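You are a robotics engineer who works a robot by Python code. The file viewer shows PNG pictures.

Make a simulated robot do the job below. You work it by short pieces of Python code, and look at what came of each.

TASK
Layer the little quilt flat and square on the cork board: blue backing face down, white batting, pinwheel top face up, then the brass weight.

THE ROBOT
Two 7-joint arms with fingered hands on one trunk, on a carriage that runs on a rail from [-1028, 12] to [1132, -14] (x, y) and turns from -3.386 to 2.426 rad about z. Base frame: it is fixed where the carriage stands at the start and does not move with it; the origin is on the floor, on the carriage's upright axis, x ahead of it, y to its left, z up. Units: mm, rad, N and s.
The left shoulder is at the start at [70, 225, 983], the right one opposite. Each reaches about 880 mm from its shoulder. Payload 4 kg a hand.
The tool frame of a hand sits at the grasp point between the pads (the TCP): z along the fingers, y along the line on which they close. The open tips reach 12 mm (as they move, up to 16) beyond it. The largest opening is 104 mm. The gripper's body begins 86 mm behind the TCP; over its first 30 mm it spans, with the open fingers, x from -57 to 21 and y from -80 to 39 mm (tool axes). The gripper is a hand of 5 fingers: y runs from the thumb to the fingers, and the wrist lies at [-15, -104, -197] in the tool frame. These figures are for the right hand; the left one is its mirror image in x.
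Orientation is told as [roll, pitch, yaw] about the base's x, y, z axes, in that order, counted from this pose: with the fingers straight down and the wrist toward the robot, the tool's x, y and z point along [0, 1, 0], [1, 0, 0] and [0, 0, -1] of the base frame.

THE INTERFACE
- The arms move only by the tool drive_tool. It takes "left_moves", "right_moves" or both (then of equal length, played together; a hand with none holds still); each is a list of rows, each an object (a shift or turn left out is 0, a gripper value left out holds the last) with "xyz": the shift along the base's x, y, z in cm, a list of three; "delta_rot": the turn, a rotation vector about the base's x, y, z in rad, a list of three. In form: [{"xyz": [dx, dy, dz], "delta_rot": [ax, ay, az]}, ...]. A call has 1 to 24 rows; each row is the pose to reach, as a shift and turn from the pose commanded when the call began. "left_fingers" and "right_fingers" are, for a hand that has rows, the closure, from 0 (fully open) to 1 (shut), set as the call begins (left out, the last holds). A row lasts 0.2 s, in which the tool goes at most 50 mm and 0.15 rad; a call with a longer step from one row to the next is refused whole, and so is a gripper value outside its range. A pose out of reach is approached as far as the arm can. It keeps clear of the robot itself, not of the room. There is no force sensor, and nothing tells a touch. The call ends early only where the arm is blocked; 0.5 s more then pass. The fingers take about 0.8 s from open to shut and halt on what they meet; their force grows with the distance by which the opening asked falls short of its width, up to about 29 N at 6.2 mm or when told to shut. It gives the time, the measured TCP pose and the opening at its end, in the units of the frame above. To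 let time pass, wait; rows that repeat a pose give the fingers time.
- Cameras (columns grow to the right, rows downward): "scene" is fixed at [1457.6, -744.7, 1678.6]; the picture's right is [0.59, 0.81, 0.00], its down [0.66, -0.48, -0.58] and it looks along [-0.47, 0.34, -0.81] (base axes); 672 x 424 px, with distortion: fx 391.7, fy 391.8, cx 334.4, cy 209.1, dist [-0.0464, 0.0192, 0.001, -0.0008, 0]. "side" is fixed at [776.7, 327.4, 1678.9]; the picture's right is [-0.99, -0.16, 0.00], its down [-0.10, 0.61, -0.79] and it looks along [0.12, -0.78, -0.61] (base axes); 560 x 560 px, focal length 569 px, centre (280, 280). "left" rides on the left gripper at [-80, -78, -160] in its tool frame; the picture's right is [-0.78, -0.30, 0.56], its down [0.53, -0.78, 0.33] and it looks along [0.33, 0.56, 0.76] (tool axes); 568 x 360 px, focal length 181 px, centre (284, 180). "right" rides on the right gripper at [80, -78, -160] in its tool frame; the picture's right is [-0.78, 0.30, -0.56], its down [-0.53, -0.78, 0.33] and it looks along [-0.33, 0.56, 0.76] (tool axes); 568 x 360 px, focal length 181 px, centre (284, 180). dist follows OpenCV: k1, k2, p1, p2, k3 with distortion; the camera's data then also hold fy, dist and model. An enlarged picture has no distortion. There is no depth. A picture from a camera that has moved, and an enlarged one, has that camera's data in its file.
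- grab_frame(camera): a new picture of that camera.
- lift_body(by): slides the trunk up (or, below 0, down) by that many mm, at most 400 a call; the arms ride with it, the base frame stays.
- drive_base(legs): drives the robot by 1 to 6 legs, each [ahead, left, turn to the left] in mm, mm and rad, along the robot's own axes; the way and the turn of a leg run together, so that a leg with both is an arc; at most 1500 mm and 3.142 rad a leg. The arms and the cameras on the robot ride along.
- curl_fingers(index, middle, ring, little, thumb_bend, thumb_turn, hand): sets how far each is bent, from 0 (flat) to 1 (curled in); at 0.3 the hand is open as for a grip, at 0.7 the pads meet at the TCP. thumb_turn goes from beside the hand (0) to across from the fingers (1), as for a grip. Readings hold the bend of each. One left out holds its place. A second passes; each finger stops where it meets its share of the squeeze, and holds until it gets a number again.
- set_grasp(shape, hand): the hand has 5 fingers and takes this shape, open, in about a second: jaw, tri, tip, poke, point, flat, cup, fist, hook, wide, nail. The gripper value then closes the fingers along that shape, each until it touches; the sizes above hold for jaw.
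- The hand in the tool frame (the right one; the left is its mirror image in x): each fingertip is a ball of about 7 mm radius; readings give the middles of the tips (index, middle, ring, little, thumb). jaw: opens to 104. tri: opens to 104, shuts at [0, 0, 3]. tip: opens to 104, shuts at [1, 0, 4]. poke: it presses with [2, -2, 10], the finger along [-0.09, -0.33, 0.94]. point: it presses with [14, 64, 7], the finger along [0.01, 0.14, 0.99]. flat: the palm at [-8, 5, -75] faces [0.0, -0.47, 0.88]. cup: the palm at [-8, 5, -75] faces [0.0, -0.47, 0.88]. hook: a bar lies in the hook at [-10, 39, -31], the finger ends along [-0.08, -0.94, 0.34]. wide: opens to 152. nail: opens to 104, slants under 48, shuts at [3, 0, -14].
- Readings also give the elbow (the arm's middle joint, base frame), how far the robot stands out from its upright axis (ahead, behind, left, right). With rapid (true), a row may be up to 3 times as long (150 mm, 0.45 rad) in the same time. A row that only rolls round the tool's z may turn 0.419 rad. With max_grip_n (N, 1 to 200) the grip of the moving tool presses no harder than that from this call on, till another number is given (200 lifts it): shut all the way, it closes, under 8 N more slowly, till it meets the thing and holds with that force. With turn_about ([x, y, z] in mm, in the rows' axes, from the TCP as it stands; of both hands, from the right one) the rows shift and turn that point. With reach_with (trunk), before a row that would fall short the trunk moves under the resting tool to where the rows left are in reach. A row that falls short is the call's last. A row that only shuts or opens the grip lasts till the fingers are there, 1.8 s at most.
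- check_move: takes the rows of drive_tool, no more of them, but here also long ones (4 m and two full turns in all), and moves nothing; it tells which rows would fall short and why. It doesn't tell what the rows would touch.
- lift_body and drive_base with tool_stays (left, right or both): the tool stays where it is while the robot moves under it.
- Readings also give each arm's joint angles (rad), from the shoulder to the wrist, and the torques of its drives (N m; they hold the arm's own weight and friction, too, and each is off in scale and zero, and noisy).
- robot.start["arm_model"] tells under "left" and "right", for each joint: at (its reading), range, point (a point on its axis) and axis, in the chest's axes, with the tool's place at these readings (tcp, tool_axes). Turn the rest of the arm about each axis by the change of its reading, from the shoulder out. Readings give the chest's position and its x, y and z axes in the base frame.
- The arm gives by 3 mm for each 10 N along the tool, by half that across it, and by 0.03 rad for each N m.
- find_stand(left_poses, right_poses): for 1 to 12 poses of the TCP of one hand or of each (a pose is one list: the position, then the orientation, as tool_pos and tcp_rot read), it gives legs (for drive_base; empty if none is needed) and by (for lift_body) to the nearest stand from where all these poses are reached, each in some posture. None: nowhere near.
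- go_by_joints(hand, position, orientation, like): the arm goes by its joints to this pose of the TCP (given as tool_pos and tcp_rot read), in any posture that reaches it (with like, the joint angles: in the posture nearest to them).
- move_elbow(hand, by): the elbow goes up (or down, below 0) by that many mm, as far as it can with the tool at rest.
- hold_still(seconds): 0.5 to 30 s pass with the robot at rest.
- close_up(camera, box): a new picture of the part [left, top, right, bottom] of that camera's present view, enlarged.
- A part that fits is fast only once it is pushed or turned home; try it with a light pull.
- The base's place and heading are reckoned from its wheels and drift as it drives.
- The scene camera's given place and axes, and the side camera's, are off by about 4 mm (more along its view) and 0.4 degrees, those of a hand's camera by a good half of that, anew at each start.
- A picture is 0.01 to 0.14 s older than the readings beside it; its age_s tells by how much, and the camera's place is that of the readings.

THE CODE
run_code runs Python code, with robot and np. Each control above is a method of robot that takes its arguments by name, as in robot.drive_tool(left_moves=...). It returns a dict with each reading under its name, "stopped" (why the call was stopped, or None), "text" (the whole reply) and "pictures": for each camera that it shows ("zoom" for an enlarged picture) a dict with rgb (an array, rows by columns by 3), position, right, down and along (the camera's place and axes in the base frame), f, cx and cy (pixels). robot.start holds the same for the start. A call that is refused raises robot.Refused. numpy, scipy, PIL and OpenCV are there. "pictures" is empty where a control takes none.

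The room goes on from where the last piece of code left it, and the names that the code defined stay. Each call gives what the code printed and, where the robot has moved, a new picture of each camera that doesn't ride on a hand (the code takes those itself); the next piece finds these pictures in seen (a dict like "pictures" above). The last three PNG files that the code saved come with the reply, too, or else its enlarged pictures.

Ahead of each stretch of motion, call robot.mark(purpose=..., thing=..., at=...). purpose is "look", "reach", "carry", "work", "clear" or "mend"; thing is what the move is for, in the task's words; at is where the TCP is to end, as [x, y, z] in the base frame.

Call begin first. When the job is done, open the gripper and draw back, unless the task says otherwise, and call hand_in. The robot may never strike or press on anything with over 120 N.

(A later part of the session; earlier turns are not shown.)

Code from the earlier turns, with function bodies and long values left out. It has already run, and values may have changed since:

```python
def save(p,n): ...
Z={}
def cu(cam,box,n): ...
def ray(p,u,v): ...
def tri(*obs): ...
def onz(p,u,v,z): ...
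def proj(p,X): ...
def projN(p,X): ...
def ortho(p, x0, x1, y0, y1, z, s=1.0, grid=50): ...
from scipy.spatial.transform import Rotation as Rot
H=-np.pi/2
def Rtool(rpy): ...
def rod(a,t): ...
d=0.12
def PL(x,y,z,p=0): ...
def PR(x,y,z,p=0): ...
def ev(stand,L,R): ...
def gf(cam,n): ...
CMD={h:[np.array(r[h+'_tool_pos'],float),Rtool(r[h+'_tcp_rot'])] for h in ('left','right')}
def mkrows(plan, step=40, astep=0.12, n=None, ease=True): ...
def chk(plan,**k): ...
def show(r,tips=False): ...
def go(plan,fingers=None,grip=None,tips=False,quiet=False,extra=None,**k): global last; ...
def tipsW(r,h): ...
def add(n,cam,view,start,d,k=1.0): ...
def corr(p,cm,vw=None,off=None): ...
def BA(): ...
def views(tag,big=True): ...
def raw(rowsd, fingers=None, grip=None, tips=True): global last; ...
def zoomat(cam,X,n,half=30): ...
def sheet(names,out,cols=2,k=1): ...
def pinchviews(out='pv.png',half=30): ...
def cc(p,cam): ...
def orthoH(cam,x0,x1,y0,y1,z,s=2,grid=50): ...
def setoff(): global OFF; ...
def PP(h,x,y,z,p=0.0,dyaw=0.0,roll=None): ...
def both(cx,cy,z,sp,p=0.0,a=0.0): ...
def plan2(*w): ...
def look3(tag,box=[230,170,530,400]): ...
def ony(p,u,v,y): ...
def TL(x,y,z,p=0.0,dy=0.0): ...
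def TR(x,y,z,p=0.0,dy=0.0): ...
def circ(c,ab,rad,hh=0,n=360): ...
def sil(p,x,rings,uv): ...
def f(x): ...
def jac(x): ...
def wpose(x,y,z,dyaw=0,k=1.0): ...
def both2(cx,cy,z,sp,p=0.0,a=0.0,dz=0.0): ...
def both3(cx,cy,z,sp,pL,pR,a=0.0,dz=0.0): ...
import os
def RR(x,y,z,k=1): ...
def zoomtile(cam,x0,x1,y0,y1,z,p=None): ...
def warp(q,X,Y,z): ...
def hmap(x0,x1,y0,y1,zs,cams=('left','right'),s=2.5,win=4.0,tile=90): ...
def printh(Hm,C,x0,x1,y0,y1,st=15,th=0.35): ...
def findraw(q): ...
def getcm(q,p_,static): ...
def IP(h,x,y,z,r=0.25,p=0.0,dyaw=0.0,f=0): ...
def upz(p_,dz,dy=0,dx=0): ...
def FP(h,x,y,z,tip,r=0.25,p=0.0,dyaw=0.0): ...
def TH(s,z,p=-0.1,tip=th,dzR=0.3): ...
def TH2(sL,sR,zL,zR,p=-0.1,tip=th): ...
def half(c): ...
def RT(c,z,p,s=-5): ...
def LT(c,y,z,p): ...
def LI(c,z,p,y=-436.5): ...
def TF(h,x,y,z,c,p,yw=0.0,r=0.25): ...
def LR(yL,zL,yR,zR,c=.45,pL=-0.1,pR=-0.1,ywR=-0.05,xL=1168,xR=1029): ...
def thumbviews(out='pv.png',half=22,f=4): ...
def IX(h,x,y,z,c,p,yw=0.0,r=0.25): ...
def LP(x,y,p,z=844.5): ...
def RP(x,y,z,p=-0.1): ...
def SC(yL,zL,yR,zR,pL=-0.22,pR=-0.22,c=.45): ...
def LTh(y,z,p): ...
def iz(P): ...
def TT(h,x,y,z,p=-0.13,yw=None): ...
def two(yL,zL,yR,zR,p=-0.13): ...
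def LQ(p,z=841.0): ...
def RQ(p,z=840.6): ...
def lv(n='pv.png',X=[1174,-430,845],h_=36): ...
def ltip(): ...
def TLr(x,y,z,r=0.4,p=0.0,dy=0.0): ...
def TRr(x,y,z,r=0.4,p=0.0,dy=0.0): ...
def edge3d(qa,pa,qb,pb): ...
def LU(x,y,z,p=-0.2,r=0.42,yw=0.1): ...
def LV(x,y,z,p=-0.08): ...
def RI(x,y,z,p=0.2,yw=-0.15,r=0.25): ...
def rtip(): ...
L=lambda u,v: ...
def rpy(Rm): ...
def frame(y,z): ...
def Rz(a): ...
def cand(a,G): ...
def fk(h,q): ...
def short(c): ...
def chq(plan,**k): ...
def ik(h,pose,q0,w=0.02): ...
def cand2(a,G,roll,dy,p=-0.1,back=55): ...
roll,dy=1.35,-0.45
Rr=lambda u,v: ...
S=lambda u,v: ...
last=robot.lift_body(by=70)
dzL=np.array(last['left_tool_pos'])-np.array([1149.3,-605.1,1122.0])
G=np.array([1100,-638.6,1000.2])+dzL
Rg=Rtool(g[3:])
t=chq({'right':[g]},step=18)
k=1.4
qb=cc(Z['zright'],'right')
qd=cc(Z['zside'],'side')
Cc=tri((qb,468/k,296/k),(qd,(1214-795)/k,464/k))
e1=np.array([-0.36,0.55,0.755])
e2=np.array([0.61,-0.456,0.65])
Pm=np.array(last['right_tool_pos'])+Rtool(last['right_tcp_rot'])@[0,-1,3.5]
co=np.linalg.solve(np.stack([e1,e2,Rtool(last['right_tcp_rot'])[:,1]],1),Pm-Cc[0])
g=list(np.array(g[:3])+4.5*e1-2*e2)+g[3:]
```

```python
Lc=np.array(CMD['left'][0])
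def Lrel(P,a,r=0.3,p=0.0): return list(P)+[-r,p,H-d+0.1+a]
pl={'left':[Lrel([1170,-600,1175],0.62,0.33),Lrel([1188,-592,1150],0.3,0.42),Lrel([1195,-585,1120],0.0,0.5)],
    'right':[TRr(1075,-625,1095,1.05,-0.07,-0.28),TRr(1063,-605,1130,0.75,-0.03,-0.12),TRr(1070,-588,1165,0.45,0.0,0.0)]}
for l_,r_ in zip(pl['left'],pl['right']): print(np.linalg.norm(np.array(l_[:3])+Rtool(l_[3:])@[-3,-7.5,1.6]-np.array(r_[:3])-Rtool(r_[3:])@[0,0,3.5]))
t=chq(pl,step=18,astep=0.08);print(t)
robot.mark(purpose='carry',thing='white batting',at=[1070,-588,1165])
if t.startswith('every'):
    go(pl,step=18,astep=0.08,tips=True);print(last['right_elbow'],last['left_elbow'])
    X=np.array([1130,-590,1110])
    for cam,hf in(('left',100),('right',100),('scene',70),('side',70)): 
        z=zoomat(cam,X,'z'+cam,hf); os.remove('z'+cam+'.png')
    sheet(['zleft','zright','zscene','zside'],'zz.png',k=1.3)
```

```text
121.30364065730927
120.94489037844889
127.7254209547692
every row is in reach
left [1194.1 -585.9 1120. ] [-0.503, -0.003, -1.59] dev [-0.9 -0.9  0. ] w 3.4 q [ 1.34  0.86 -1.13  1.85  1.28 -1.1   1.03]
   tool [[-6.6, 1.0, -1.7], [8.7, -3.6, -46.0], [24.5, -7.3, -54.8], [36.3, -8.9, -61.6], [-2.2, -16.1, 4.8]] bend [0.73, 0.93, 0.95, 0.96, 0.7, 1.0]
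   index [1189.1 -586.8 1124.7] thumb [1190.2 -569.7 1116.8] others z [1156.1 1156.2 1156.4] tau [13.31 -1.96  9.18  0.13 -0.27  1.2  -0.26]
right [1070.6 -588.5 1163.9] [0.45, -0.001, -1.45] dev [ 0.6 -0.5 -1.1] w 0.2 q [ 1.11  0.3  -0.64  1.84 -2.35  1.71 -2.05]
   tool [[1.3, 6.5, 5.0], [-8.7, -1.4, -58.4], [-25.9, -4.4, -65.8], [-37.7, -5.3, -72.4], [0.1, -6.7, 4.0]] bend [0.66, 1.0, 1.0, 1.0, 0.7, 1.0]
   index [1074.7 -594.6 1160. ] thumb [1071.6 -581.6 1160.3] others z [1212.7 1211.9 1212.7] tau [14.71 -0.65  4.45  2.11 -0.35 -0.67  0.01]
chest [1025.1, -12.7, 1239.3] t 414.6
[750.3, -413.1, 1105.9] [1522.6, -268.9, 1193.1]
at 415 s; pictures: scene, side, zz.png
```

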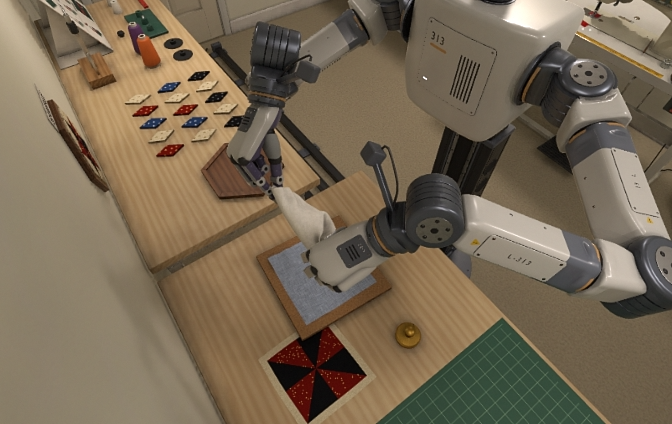

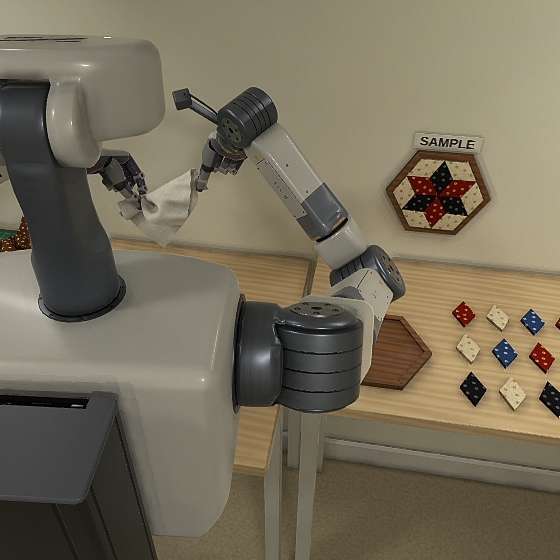

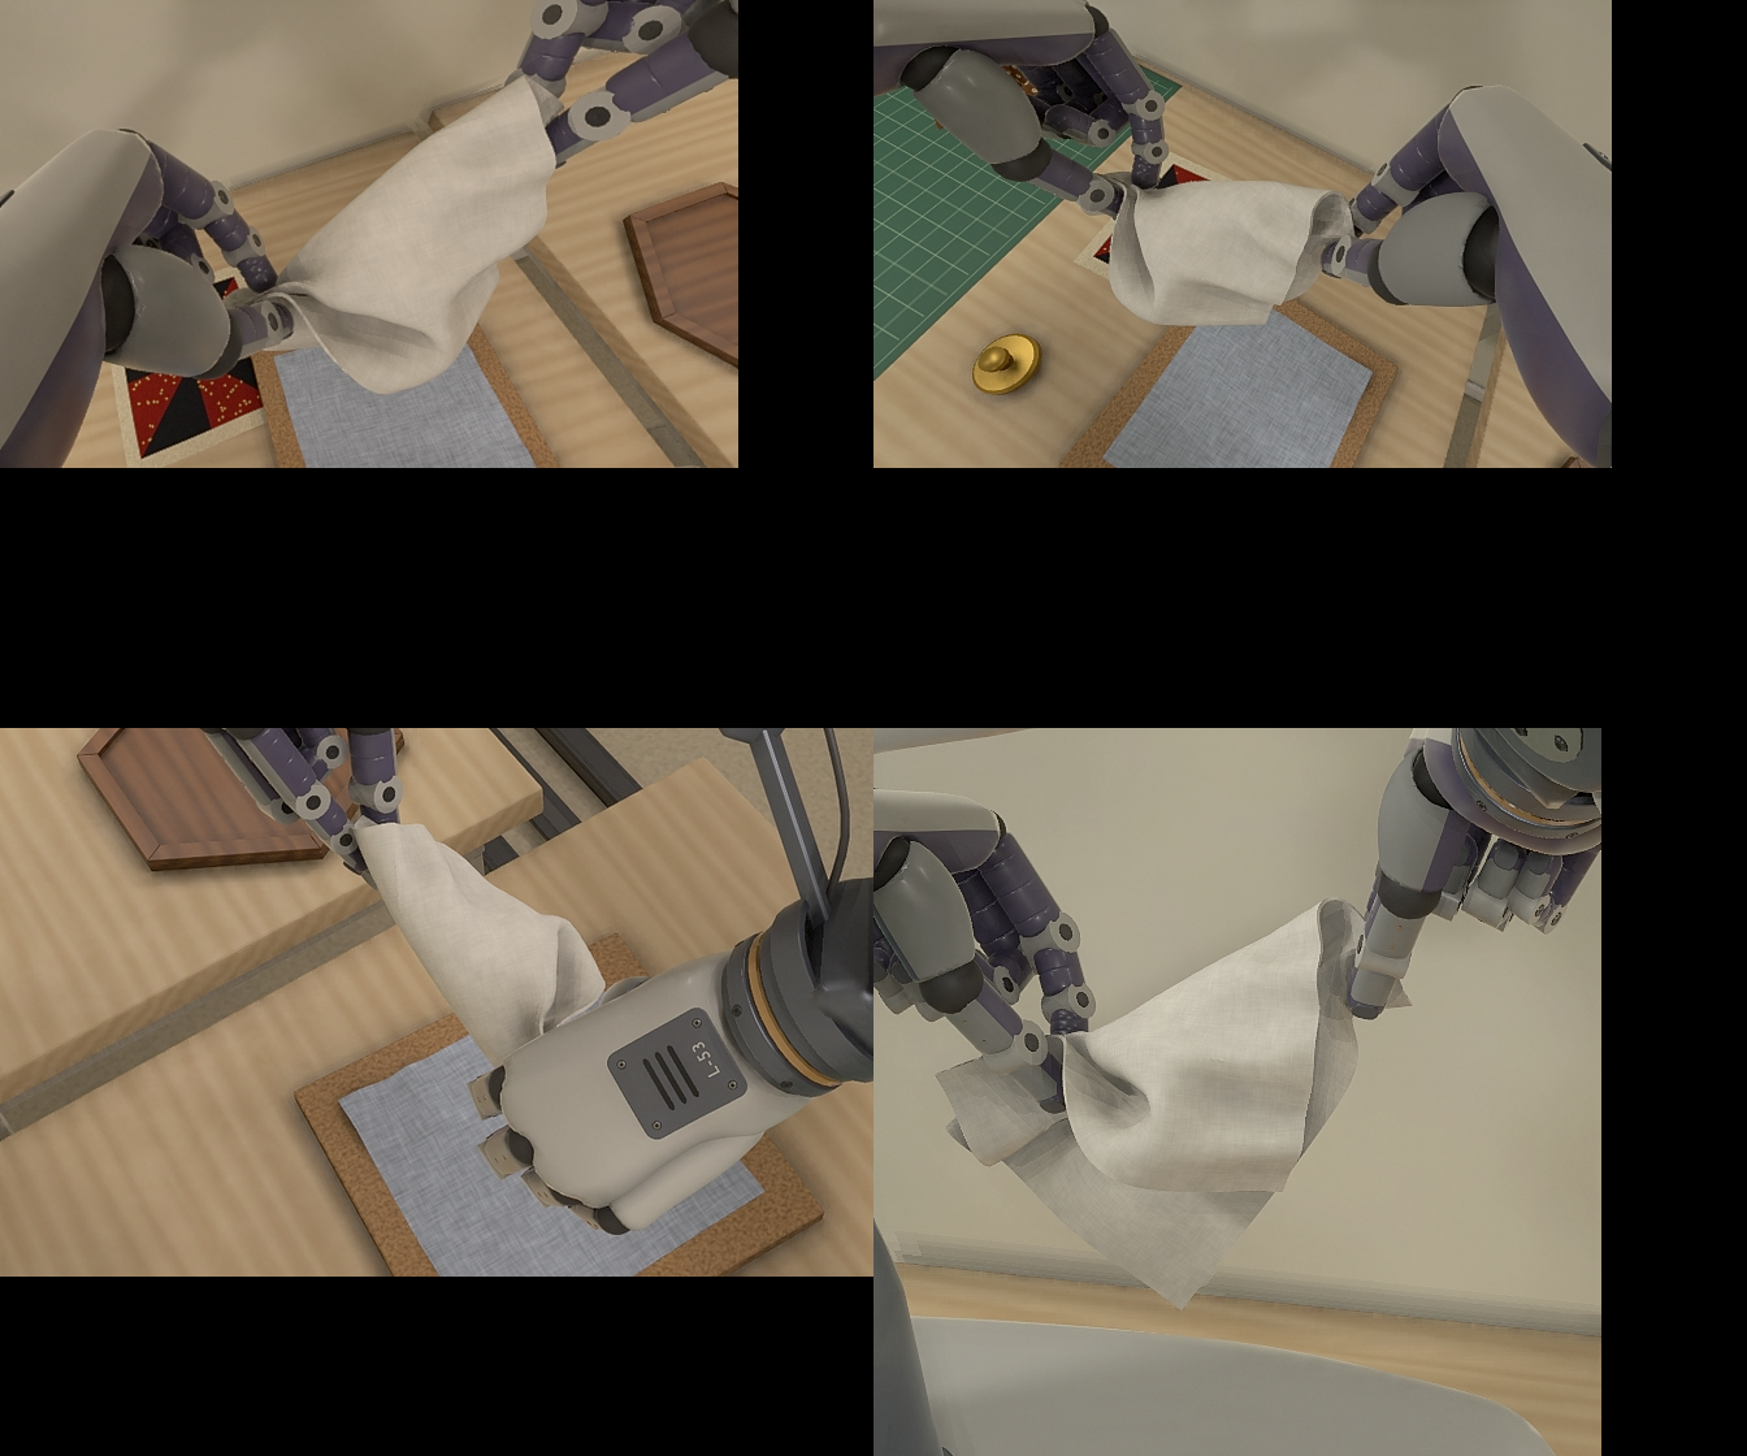

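```python
robot.mark(purpose='clear',thing='white batting',at=[1245,-575,1120])
l0=Lrel([1188,-585,1108],0.0,0.5)
raw({'left':[Lrel([1192,-585,1114],0,0.5),l0,l0,l0,l0,l0]},fingers={'left':0.55})
if last['left_gripper_width']>20:
    go({'left':[Lrel([1215,-582,1125],0,0.55),Lrel([1250,-575,1130],0,0.65)]},step=20,tips=True)
X=np.array([1090,-585,1060])
for cam,hf in(('left',100),('right',100),('scene',70),('side',80)): 
    z=zoomat(cam,X,'z'+cam,hf); os.remove('z'+cam+'.png')
sheet(['zleft','zright','zscene','zside'],'zz.png',k=1.3)
```

```text
left [1188.  -585.9 1107.9] [-0.501, -0.001, -1.59] dev [ 0.  -0.9 -0.1] w 46.1 q [ 1.32  0.84 -1.14  1.86  1.25 -1.08  1.05]
   tool [[0.3, 30.8, 3.9], [8.7, -3.6, -46.0], [24.5, -7.3, -54.8], [36.3, -8.9, -61.6], [0.0, -31.5, 2.8]] bend [0.51, 0.93, 0.95, 0.96, 0.53, 1.0]
   index [1185.8 -616.7 1104.4] thumb [1187.3 -554.4 1105.4] others z [1144.1 1144.2 1144.5] tau [12.55 -1.47  9.37  0.62 -0.43  1.31 -0.21]
right [1070.7 -588.7 1163.8] [0.451, -0.001, -1.448] dev [ 0.7 -0.7 -1.2] w 0.2 q [ 1.11  0.3  -0.64  1.84 -2.35  1.71 -2.05]
   tool [[1.3, 6.5, 5.0], [-8.7, -1.4, -58.4], [-25.9, -4.4, -65.8], [-37.7, -5.3, -72.4], [0.1, -6.7, 4.0]] bend [0.66, 1.0, 1.0, 1.0, 0.7, 1.0]
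   index [1074.8 -594.7 1159.9] thumb [1071.7 -581.8 1160.2] others z [1212.6 1211.7 1212.5] tau [14.81 -0.13  4.52  2.48 -0.4  -0.64  0.01]
chest [1025.1, -12.8, 1239.3] t 416.5
left [1249.1 -575.9 1130.8] [-0.651, 0.003, -1.588] dev [-0.9 -0.9  0.8] w 46.1 q [ 1.25  1.02 -1.03  1.83  1.51 -0.99  0.85]
   tool [[0.3, 30.8, 3.9], [8.7, -3.6, -46.0], [24.5, -7.3, -54.8], [36.3, -8.9, -61.6], [0.0, -31.5, 2.8]] bend [0.51, 0.93, 0.95, 0.96, 0.53, 1.0]
   index [1246.4 -606.6 1127.4] thumb [1247.9 -544.4 1128.7] others z [1162.1 1159.6 1157.8] tau [11.26 -0.94  9.33  0.12 -0.1   1.37 -0.28]
right [1070.7 -588.6 1163.8] [0.451, -0.001, -1.448] dev [ 0.7 -0.6 -1.2] w 0.2 q [ 1.11  0.3  -0.64  1.84 -2.35  1.71 -2.05]
   tool [[1.3, 6.5, 5.0], [-8.7, -1.4, -58.4], [-25.9, -4.4, -65.8], [-37.7, -5.3, -72.4], [0.1, -6.7, 4.0]] bend [0.66, 1.0, 1.0, 1.0, 0.7, 1.0]
   index [1074.8 -594.6 1159.9] thumb [1071.7 -581.7 1160.2] others z [1212.6 1211.7 1212.5] tau [15.31 -0.5   4.31  2.56 -0.43 -0.61 -0.02]
chest [1025.2, -12.7, 1239.3] t 418.1
at 420 s; pictures: scene, side, zz.png
```

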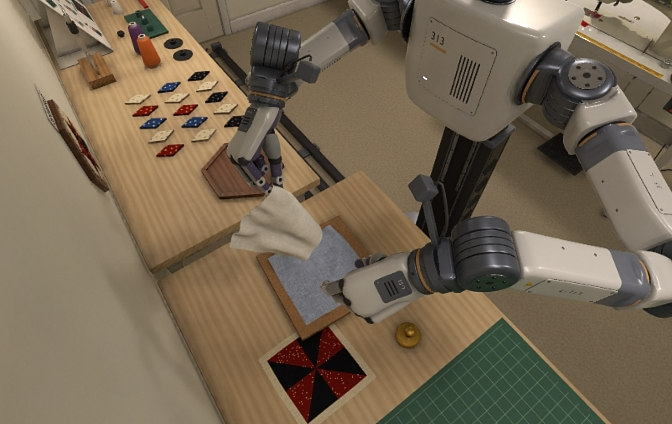

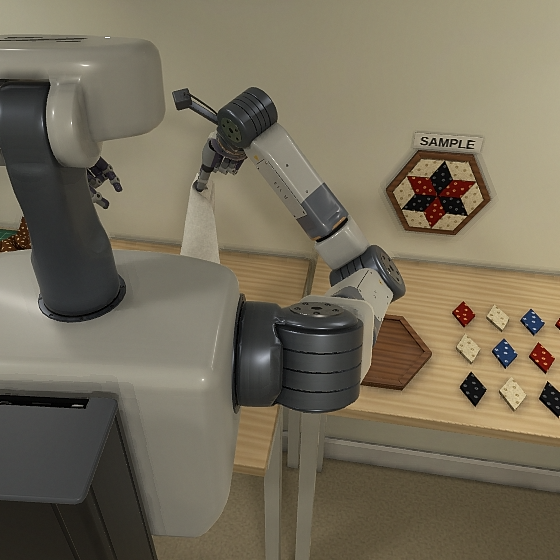

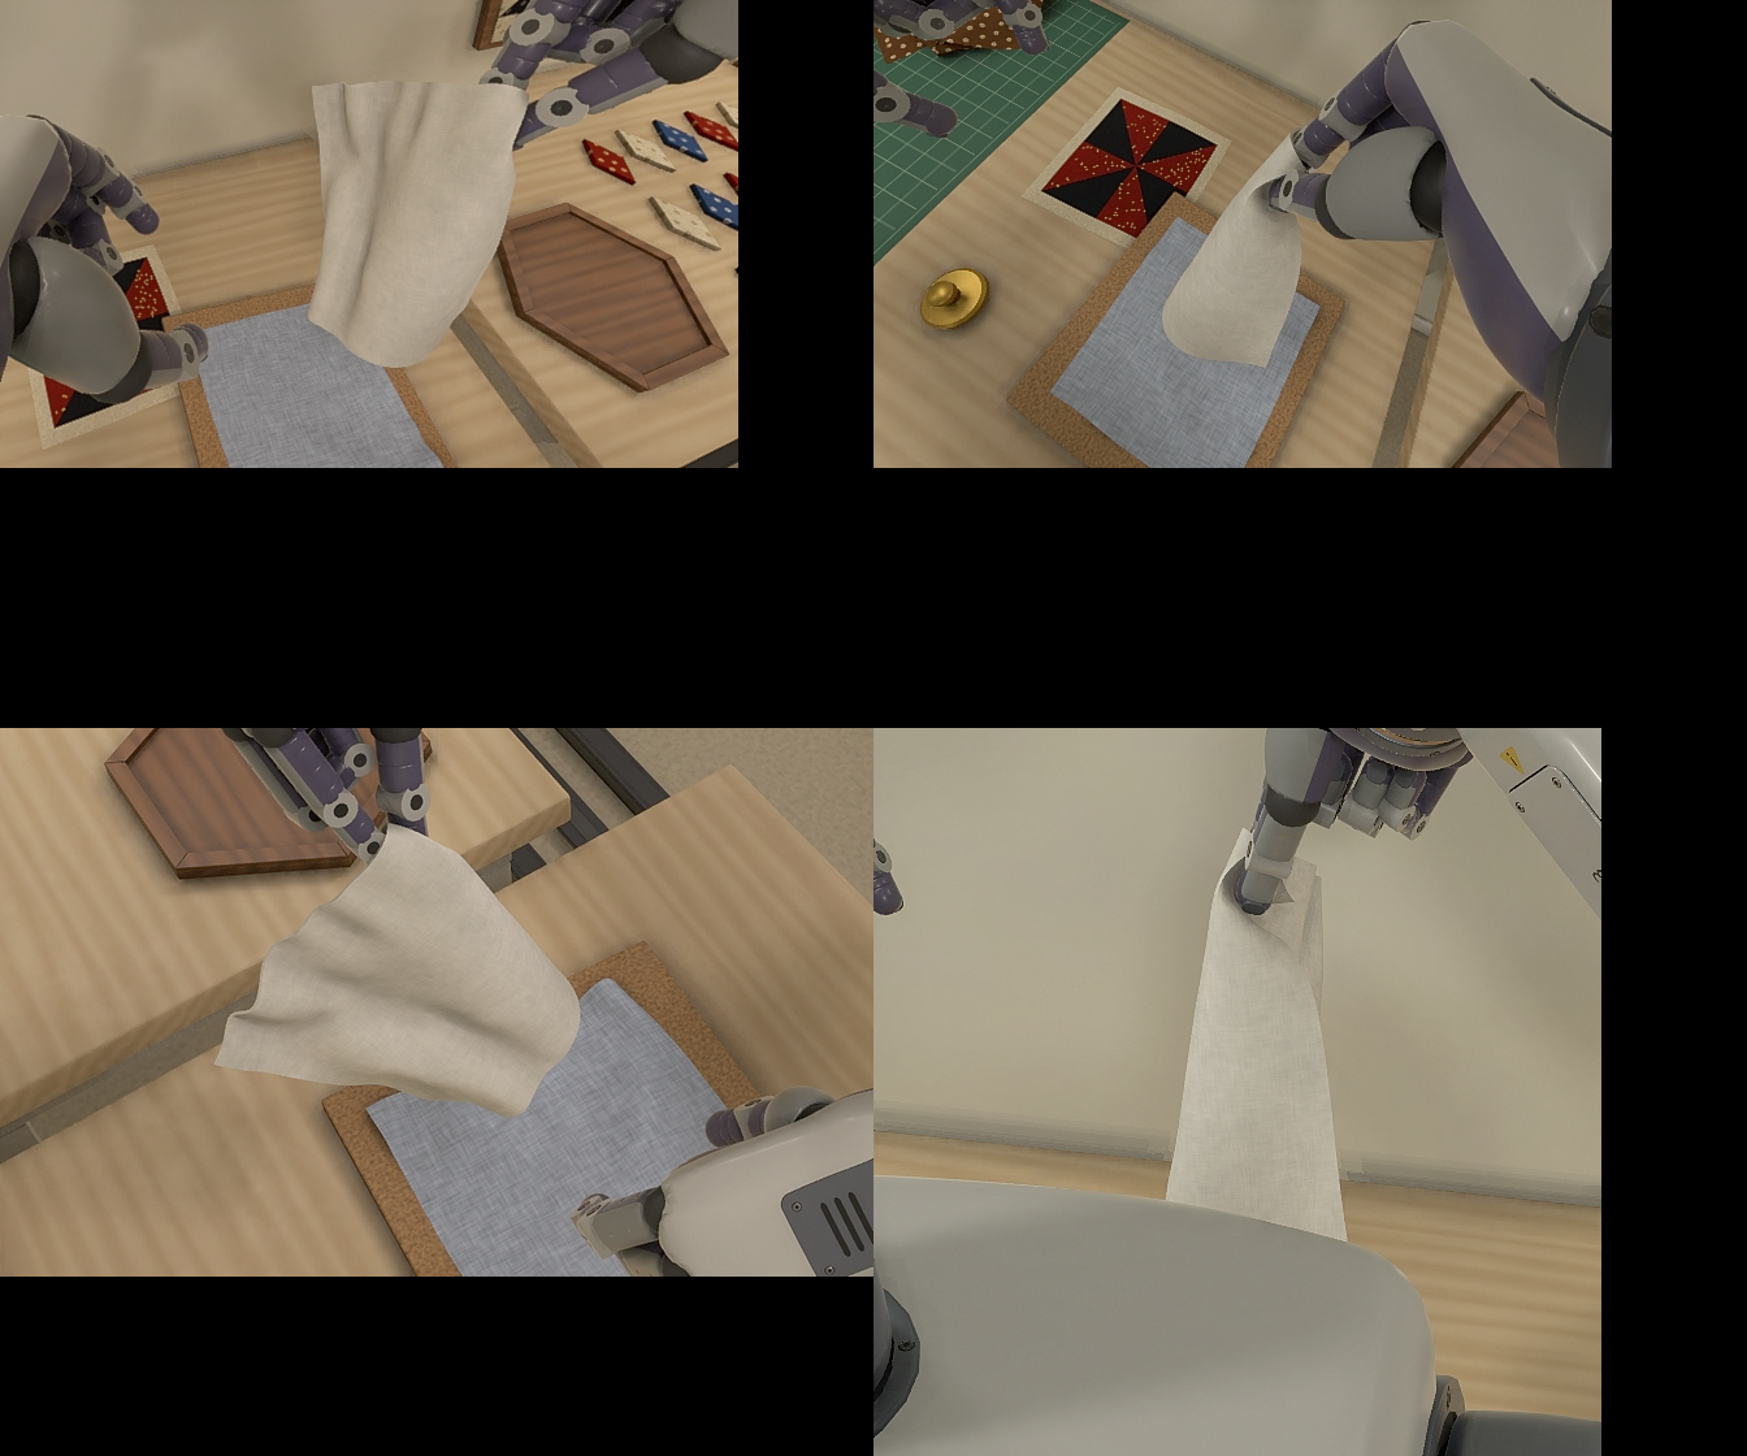

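```python
X=np.array([1075,-630,1080])
for cam,hf in(('left',75),('scene',55)): 
    z=zoomat(cam,X,'z'+cam,hf); os.remove('z'+cam+'.png')
sheet(['zleft','zscene'],'zz.png',k=1.5)
```

```text
at 420 s; pictures: none, as the robot has not moved
```

View /workdir/runs/start0/zz.png

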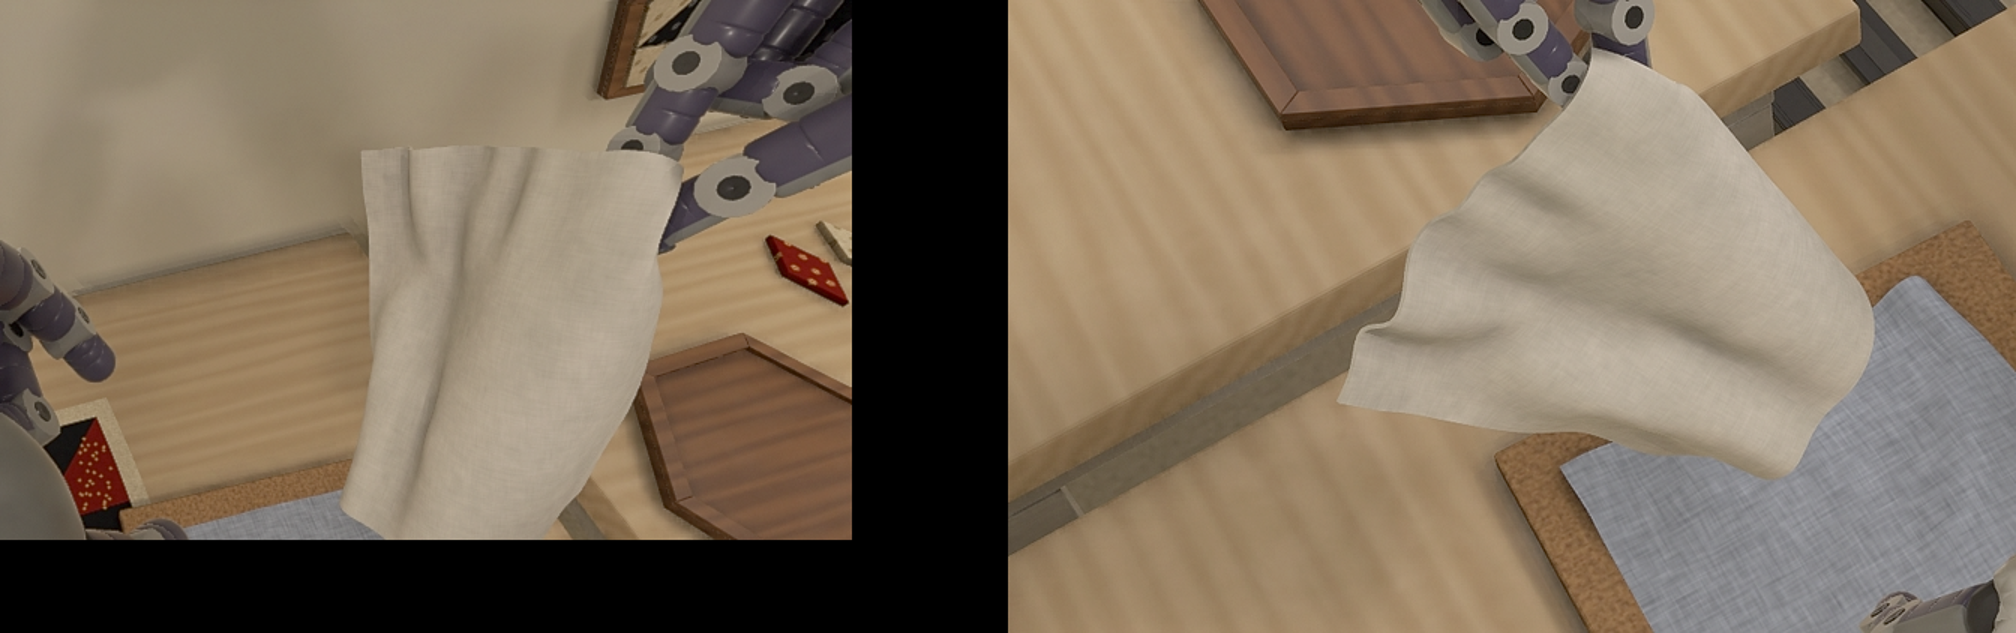

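```python
k=1.5
qa=cc(Z['zleft'],'left');qs=cc(Z['zscene'],'scene')
L=lambda u,v:(qa,u/k,v/k);S=lambda u,v:(qs,(u-1008)/k,v/k)
print('D',tri(L(362,151),S(1339,402)))
print('bottom',tri(L(342,512),S(1772,478)))
print('top',tri(L(680,165),S(1592,48)))
pb=[((u-1008)/k,v/k) for u,v in[(1339,402),(1352,365),(1357,335),(1385,324),(1401,300),(1407,255),(1430,222),(1465,205),(1485,175),(1530,145),(1570,100),(1592,50)]]
for r_ in edge3d(qa,[(u/k,v/k) for u,v in[(385,149),(405,147),(440,148),(480,145),(520,147),(570,150),(620,152),(660,155)]],qs,pb): print('top edge',r_)
pb=[((u-1008)/k,v/k) for u,v in[(1339,402),(1400,411),(1460,425),(1530,433),(1580,433),(1640,450),(1700,460),(1772,478)]]
for r_ in edge3d(qa,[(u/k,v/k) for u,v in[(365,190),(369,240),(370,300),(370,370),(360,440)]],qs,pb): print('side edge',r_)
```

```text
D (array([1082. , -694.3, 1102.9]), [1.3, 1.3])
bottom (array([1114.1, -570.1,  965.5]), [2.4, 2.4])
top (array([1068.7, -588.4, 1179.6]), [1.2, 1.2])
top edge (array([1076.9, -687.9, 1107.4]), [0.0, 0.0])
top edge (array([1072.1, -682. , 1112.1]), [0.0, 0.0])
top edge (array([1073.3, -663.9, 1126.3]), [0.1, 0.1])
top edge (array([1065.6, -653.5, 1134.4]), [0.0, 0.0])
top edge (array([1071. , -634.8, 1149.5]), [0.0, 0.0])
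top edge (array([1076.4, -615.6, 1164.9]), [0.0, 0.0])
top edge (array([1077.3, -601.6, 1175.6]), [0.1, 0.1])
top edge (array([1073. , -593.9, 1179.6]), [0.1, 0.1])
side edge (array([1086. , -679.8, 1091. ]), [0.0, 0.0])
side edge (array([1080.2, -668.5, 1065.5]), [0.0, 0.0])
side edge (array([1080.8, -649.2, 1039.7]), [0.0, 0.0])
side edge (array([1088.2, -621.8, 1016.2]), [0.0, 0.0])
side edge (array([1100.7, -595.7,  992.3]), [0.0, 0.0])
at 420 s; pictures: none, as the robot has not moved
```

```python
PR0=np.array(last['right_tool_pos']);D0=np.array([1082,-694.3,1102.9])
e1=np.array([-0.1,0.8,0.6]);e1/=np.linalg.norm(e1);e2=np.array([0.05,0.63,-0.78]);e2/=np.linalg.norm(e2)
a=0.85;PR1=np.array([1050,-545,1160.])
T_=lambda X:PR1+Rz(a)@(np.array(X)-PR0)
G=T_(D0+11*e1+12*e2);nn=Rz(a)@np.cross(e1,e2);nn/=np.linalg.norm(nn);print(G,nn)
zz=Rz(a)@(np.cos(0.2)*e2+np.sin(0.2)*e1)
Rg=frame(nn,zz);print(np.round(rpy(Rg),2))
pre=list(G-50*Rg[:,2])+rpy(Rg)
pl={'right':[TRr(1060,-565,1162,0.45,0,a/2),TRr(*PR1,0.45,0,a)],
    'left':[list((np.array(CMD['left'][0])+pre[:3])/2+[10,0,8])+rpy(Rot.from_rotvec(0.5*Rot.from_matrix(Rg@CMD['left'][1].T).as_rotvec()).as_matrix()@CMD['left'][1]),pre]}
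t=chq(pl,step=20,astep=0.08);print(t,np.round(pre,2))
robot.mark(purpose='reach',thing='white batting',at=list(map(float,G)))
if t.startswith('every'):
    go(pl,step=20,astep=0.08,tips=True,fingers={'left':0.6});print(last['right_elbow'],last['left_elbow'])
    for cam,hf in(('left',55),('right',55),('scene',40),('side',45)): 
        z=zoomat(cam,G,'z'+cam,hf); os.remove('z'+cam+'.png')
    sheet(['zleft','zright','zscene','zside'],'zz1.png',k=1.4)
```

```text
[1124.3  -595.89 1096.34] [-0.62 -0.78 -0.1 ]
[-0.87  0.1  -2.24]
every row is in reach [1152.22 -622.34 1128.3    -0.87    0.1    -2.24]
left [1152.5 -622.5 1127.5] [-0.876, 0.101, -2.243] dev [ 0.3 -0.2 -0.8] w 40.9 q [ 1.33  0.46 -0.99  1.02  2.   -1.42  0.07]
   tool [[-0.2, 28.2, 4.2], [8.0, -2.1, -47.0], [24.5, -7.3, -54.8], [37.2, -8.2, -62.9], [0.8, -29.5, 2.5]] bend [0.53, 0.93, 0.95, 0.96, 0.54, 1.0]
   index [1132.6 -642.2 1122.1] thumb [1169.8 -598.5 1128.3] others z [1151.5 1144.4 1140. ] tau [17.4  -1.98  7.85  2.38  0.69  0.98 -0.19]
right [1049.9 -546.  1158.8] [0.448, -0.001, -0.603] dev [-0.1 -1.  -1.2] w 0.2 q [ 1.11  0.33 -0.54  1.62 -1.75  1.68 -2.87]
   tool [[1.3, 6.5, 5.0], [-8.7, -1.4, -58.4], [-25.9, -4.4, -65.8], [-37.7, -5.3, -72.4], [0.1, -6.7, 4.0]] bend [0.66, 1.0, 1.0, 1.0, 0.7, 1.0]
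   index [1057.1 -546.9 1154.9] thumb [1045.4 -540.7 1155.2] others z [1207.7 1206.9 1207.7] tau [15.6  -0.01  4.31  2.84  0.22 -0.7   0.04]
chest [1025.4, -13.1, 1239.0] t 423.0
[738.5, -409.1, 1108.3] [1416.5, -349.5, 1172.8]
at 424 s; pictures: scene, side, zz1.png
```

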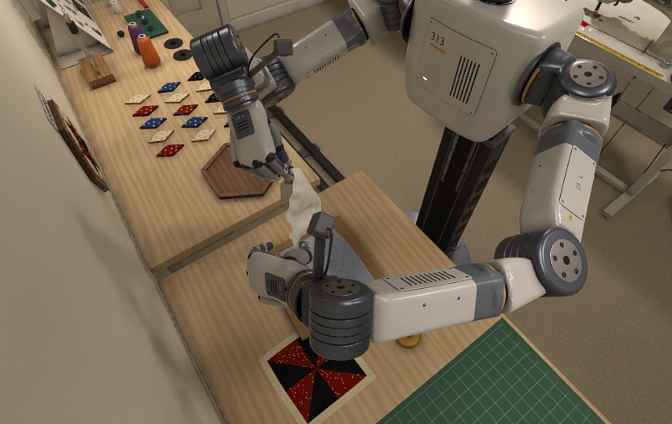

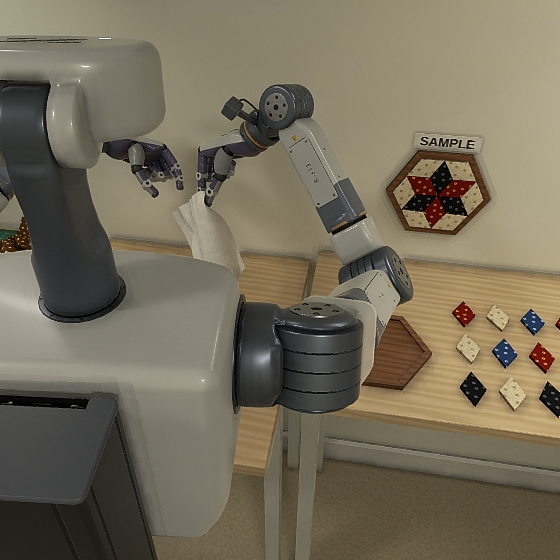

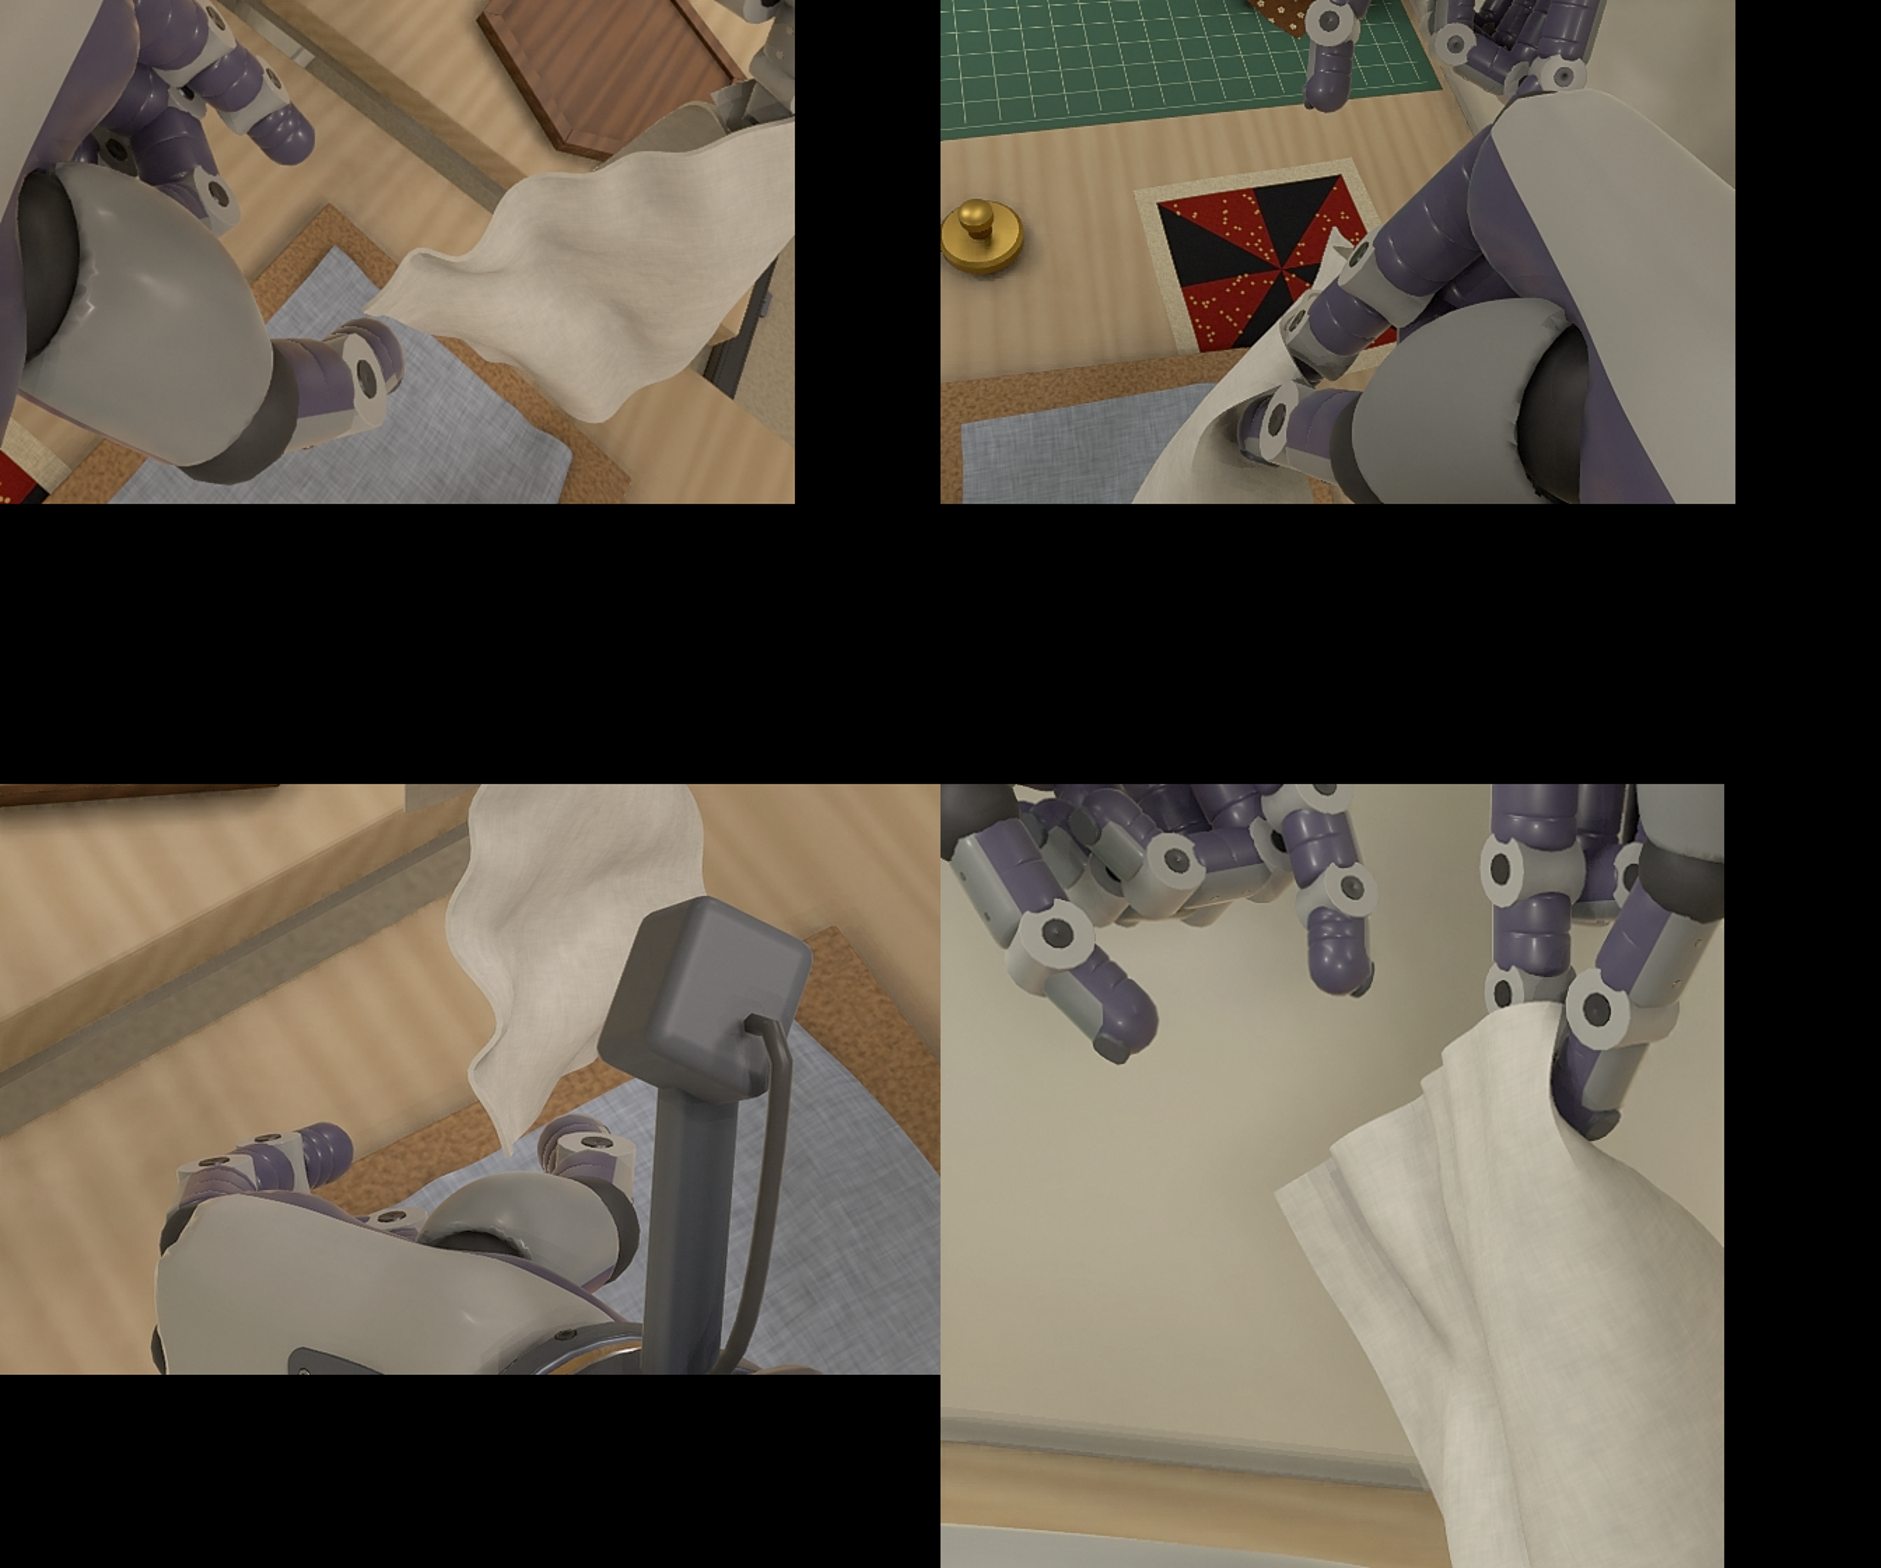

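```python
k=1.4
def views(k,w=941,h=784):
    global qa,qb,qs,qd,L,Rr,Sc,S
    qa=cc(Z['zleft'],'left');qb=cc(Z['zright'],'right');qs=cc(Z['zscene'],'scene');qd=cc(Z['zside'],'side')
    L=lambda u,v:(qa,u/k,v/k);Rr=lambda u,v:(qb,(u-w)/k,v/k);Sc=lambda u,v:(qs,u/k,(v-h)/k);S=lambda u,v:(qd,(u-w)/k,(v-h)/k)
views(1.4)
print('D',tri(L(364,311),Rr(1335,227),Sc(510,1158),S(1275,1194)),tri(L(364,311),Rr(1335,227)),tri(L(364,311),S(1275,1194)))
print('crease',tri(L(412,252),Sc(470,1076)),tri(L(412,252),S(1332,1158)))
pb=[((u-941)/k,(v-784)/k) for u,v in[(1275,1194),(1310,1255),(1350,1315),(1400,1410),(1440,1500)]]
for r_ in edge3d(qa,[(u/k,v/k) for u,v in[(385,315),(410,323),(440,335)]],qd,pb): print('side edge',r_)
print('tips',tri(L(286,138),S(1338,968)),tri(L(370,348),S(1130,1018)));ltip()
```

```text
D (array([1139.3, -599.1, 1086.8]), [1.6, 1.7, 1.5, 1.3]) (array([1140.5, -599.5, 1087.2]), [1.2, 1.2]) (array([1139.5, -598.6, 1085.3]), [0.7, 0.7])
crease (array([1118.6, -596.6, 1093.7]), [1.8, 1.8]) (array([1123.4, -597.3, 1097.6]), [0.4, 0.4])
side edge (array([1106. , -584.9, 1024.6]), [0.0, 0.0])
side edge (array([1100.2, -575.6, 1021.2]), [0.4, 0.4])
side edge (array([1098.2, -566.1, 1027.1]), [1.8, 1.8])
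tips (array([1133.4, -642.2, 1120.4]), [0.1, 0.1]) (array([1167.3, -597.7, 1128.7]), [0.5, 0.5])
index [1132.6 -642.2 1122.1] thumb [1169.8 -598.5 1128.3] [-0.2, 28.2, 4.2] [0.8, -29.5, 2.5] [0.53, 0.93, 0.95, 0.96, 0.54, 1.0]
at 424 s; pictures: none, as the robot has not moved
```

```python
pb=[(u/k,(v-784)/k) for u,v in[(510,1158),(530,1125),(555,1087),(598,1057)]]
for r_ in edge3d(qd,[((u-941)/k,(v-784)/k) for u,v in[(1300,1238),(1330,1285),(1365,1345)]],qs,pb): print('side edge',r_)
G=np.array([1125,-594,1080.4]);o=[-0.87,0.12,-2.08];Rg=Rtool(o);gl=list(G-Rg@[0,0,3.5])+o
pl={'left':[list(G-Rg@[0,0,30])+o,gl]}
t=chq(pl,step=16);print(t)
if t.startswith('every'):
    go(pl,step=16);ltip()
    for cam,hf in(('left',40),('right',40),('scene',25),('side',30)): 
        z=zoomat(cam,G,'z'+cam,hf); os.remove('z'+cam+'.png')
    sheet(['zleft','zright','zscene','zside'],'zz2.png',k=1.4)
```

```text
side edge (array([1128.4, -583.4, 1084.4]), [0.0, 0.0])
side edge (array([1125.5, -590.6, 1067.8]), [0.0, 0.0])
side edge (array([1118.9, -590.3, 1052.4]), [0.2, 0.2])
every row is in reach
left [1126.5 -596.2 1082.8] [-0.87, 0.117, -2.079] dev [-0.7 -0.7  0.2] w 40.9 q [ 1.21  0.59 -1.04  1.35  1.9  -1.15  0.31]
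right [1049.7 -546.1 1158.7] [0.449, -0.004, -0.605] dev [-0.3 -1.1 -1.3] w 0.2 q [ 1.11  0.33 -0.54  1.63 -1.75  1.68 -2.87]
chest [1025.6, -12.6, 1239.0] t 425.8
index [1110.1 -618.8 1077. ] thumb [1139.7 -569.7 1084. ] [-0.2, 28.2, 4.2] [0.8, -29.5, 2.5] [0.53, 0.93, 0.95, 0.96, 0.54, 1.0]
at 426 s; pictures: scene, side, zz2.png
```

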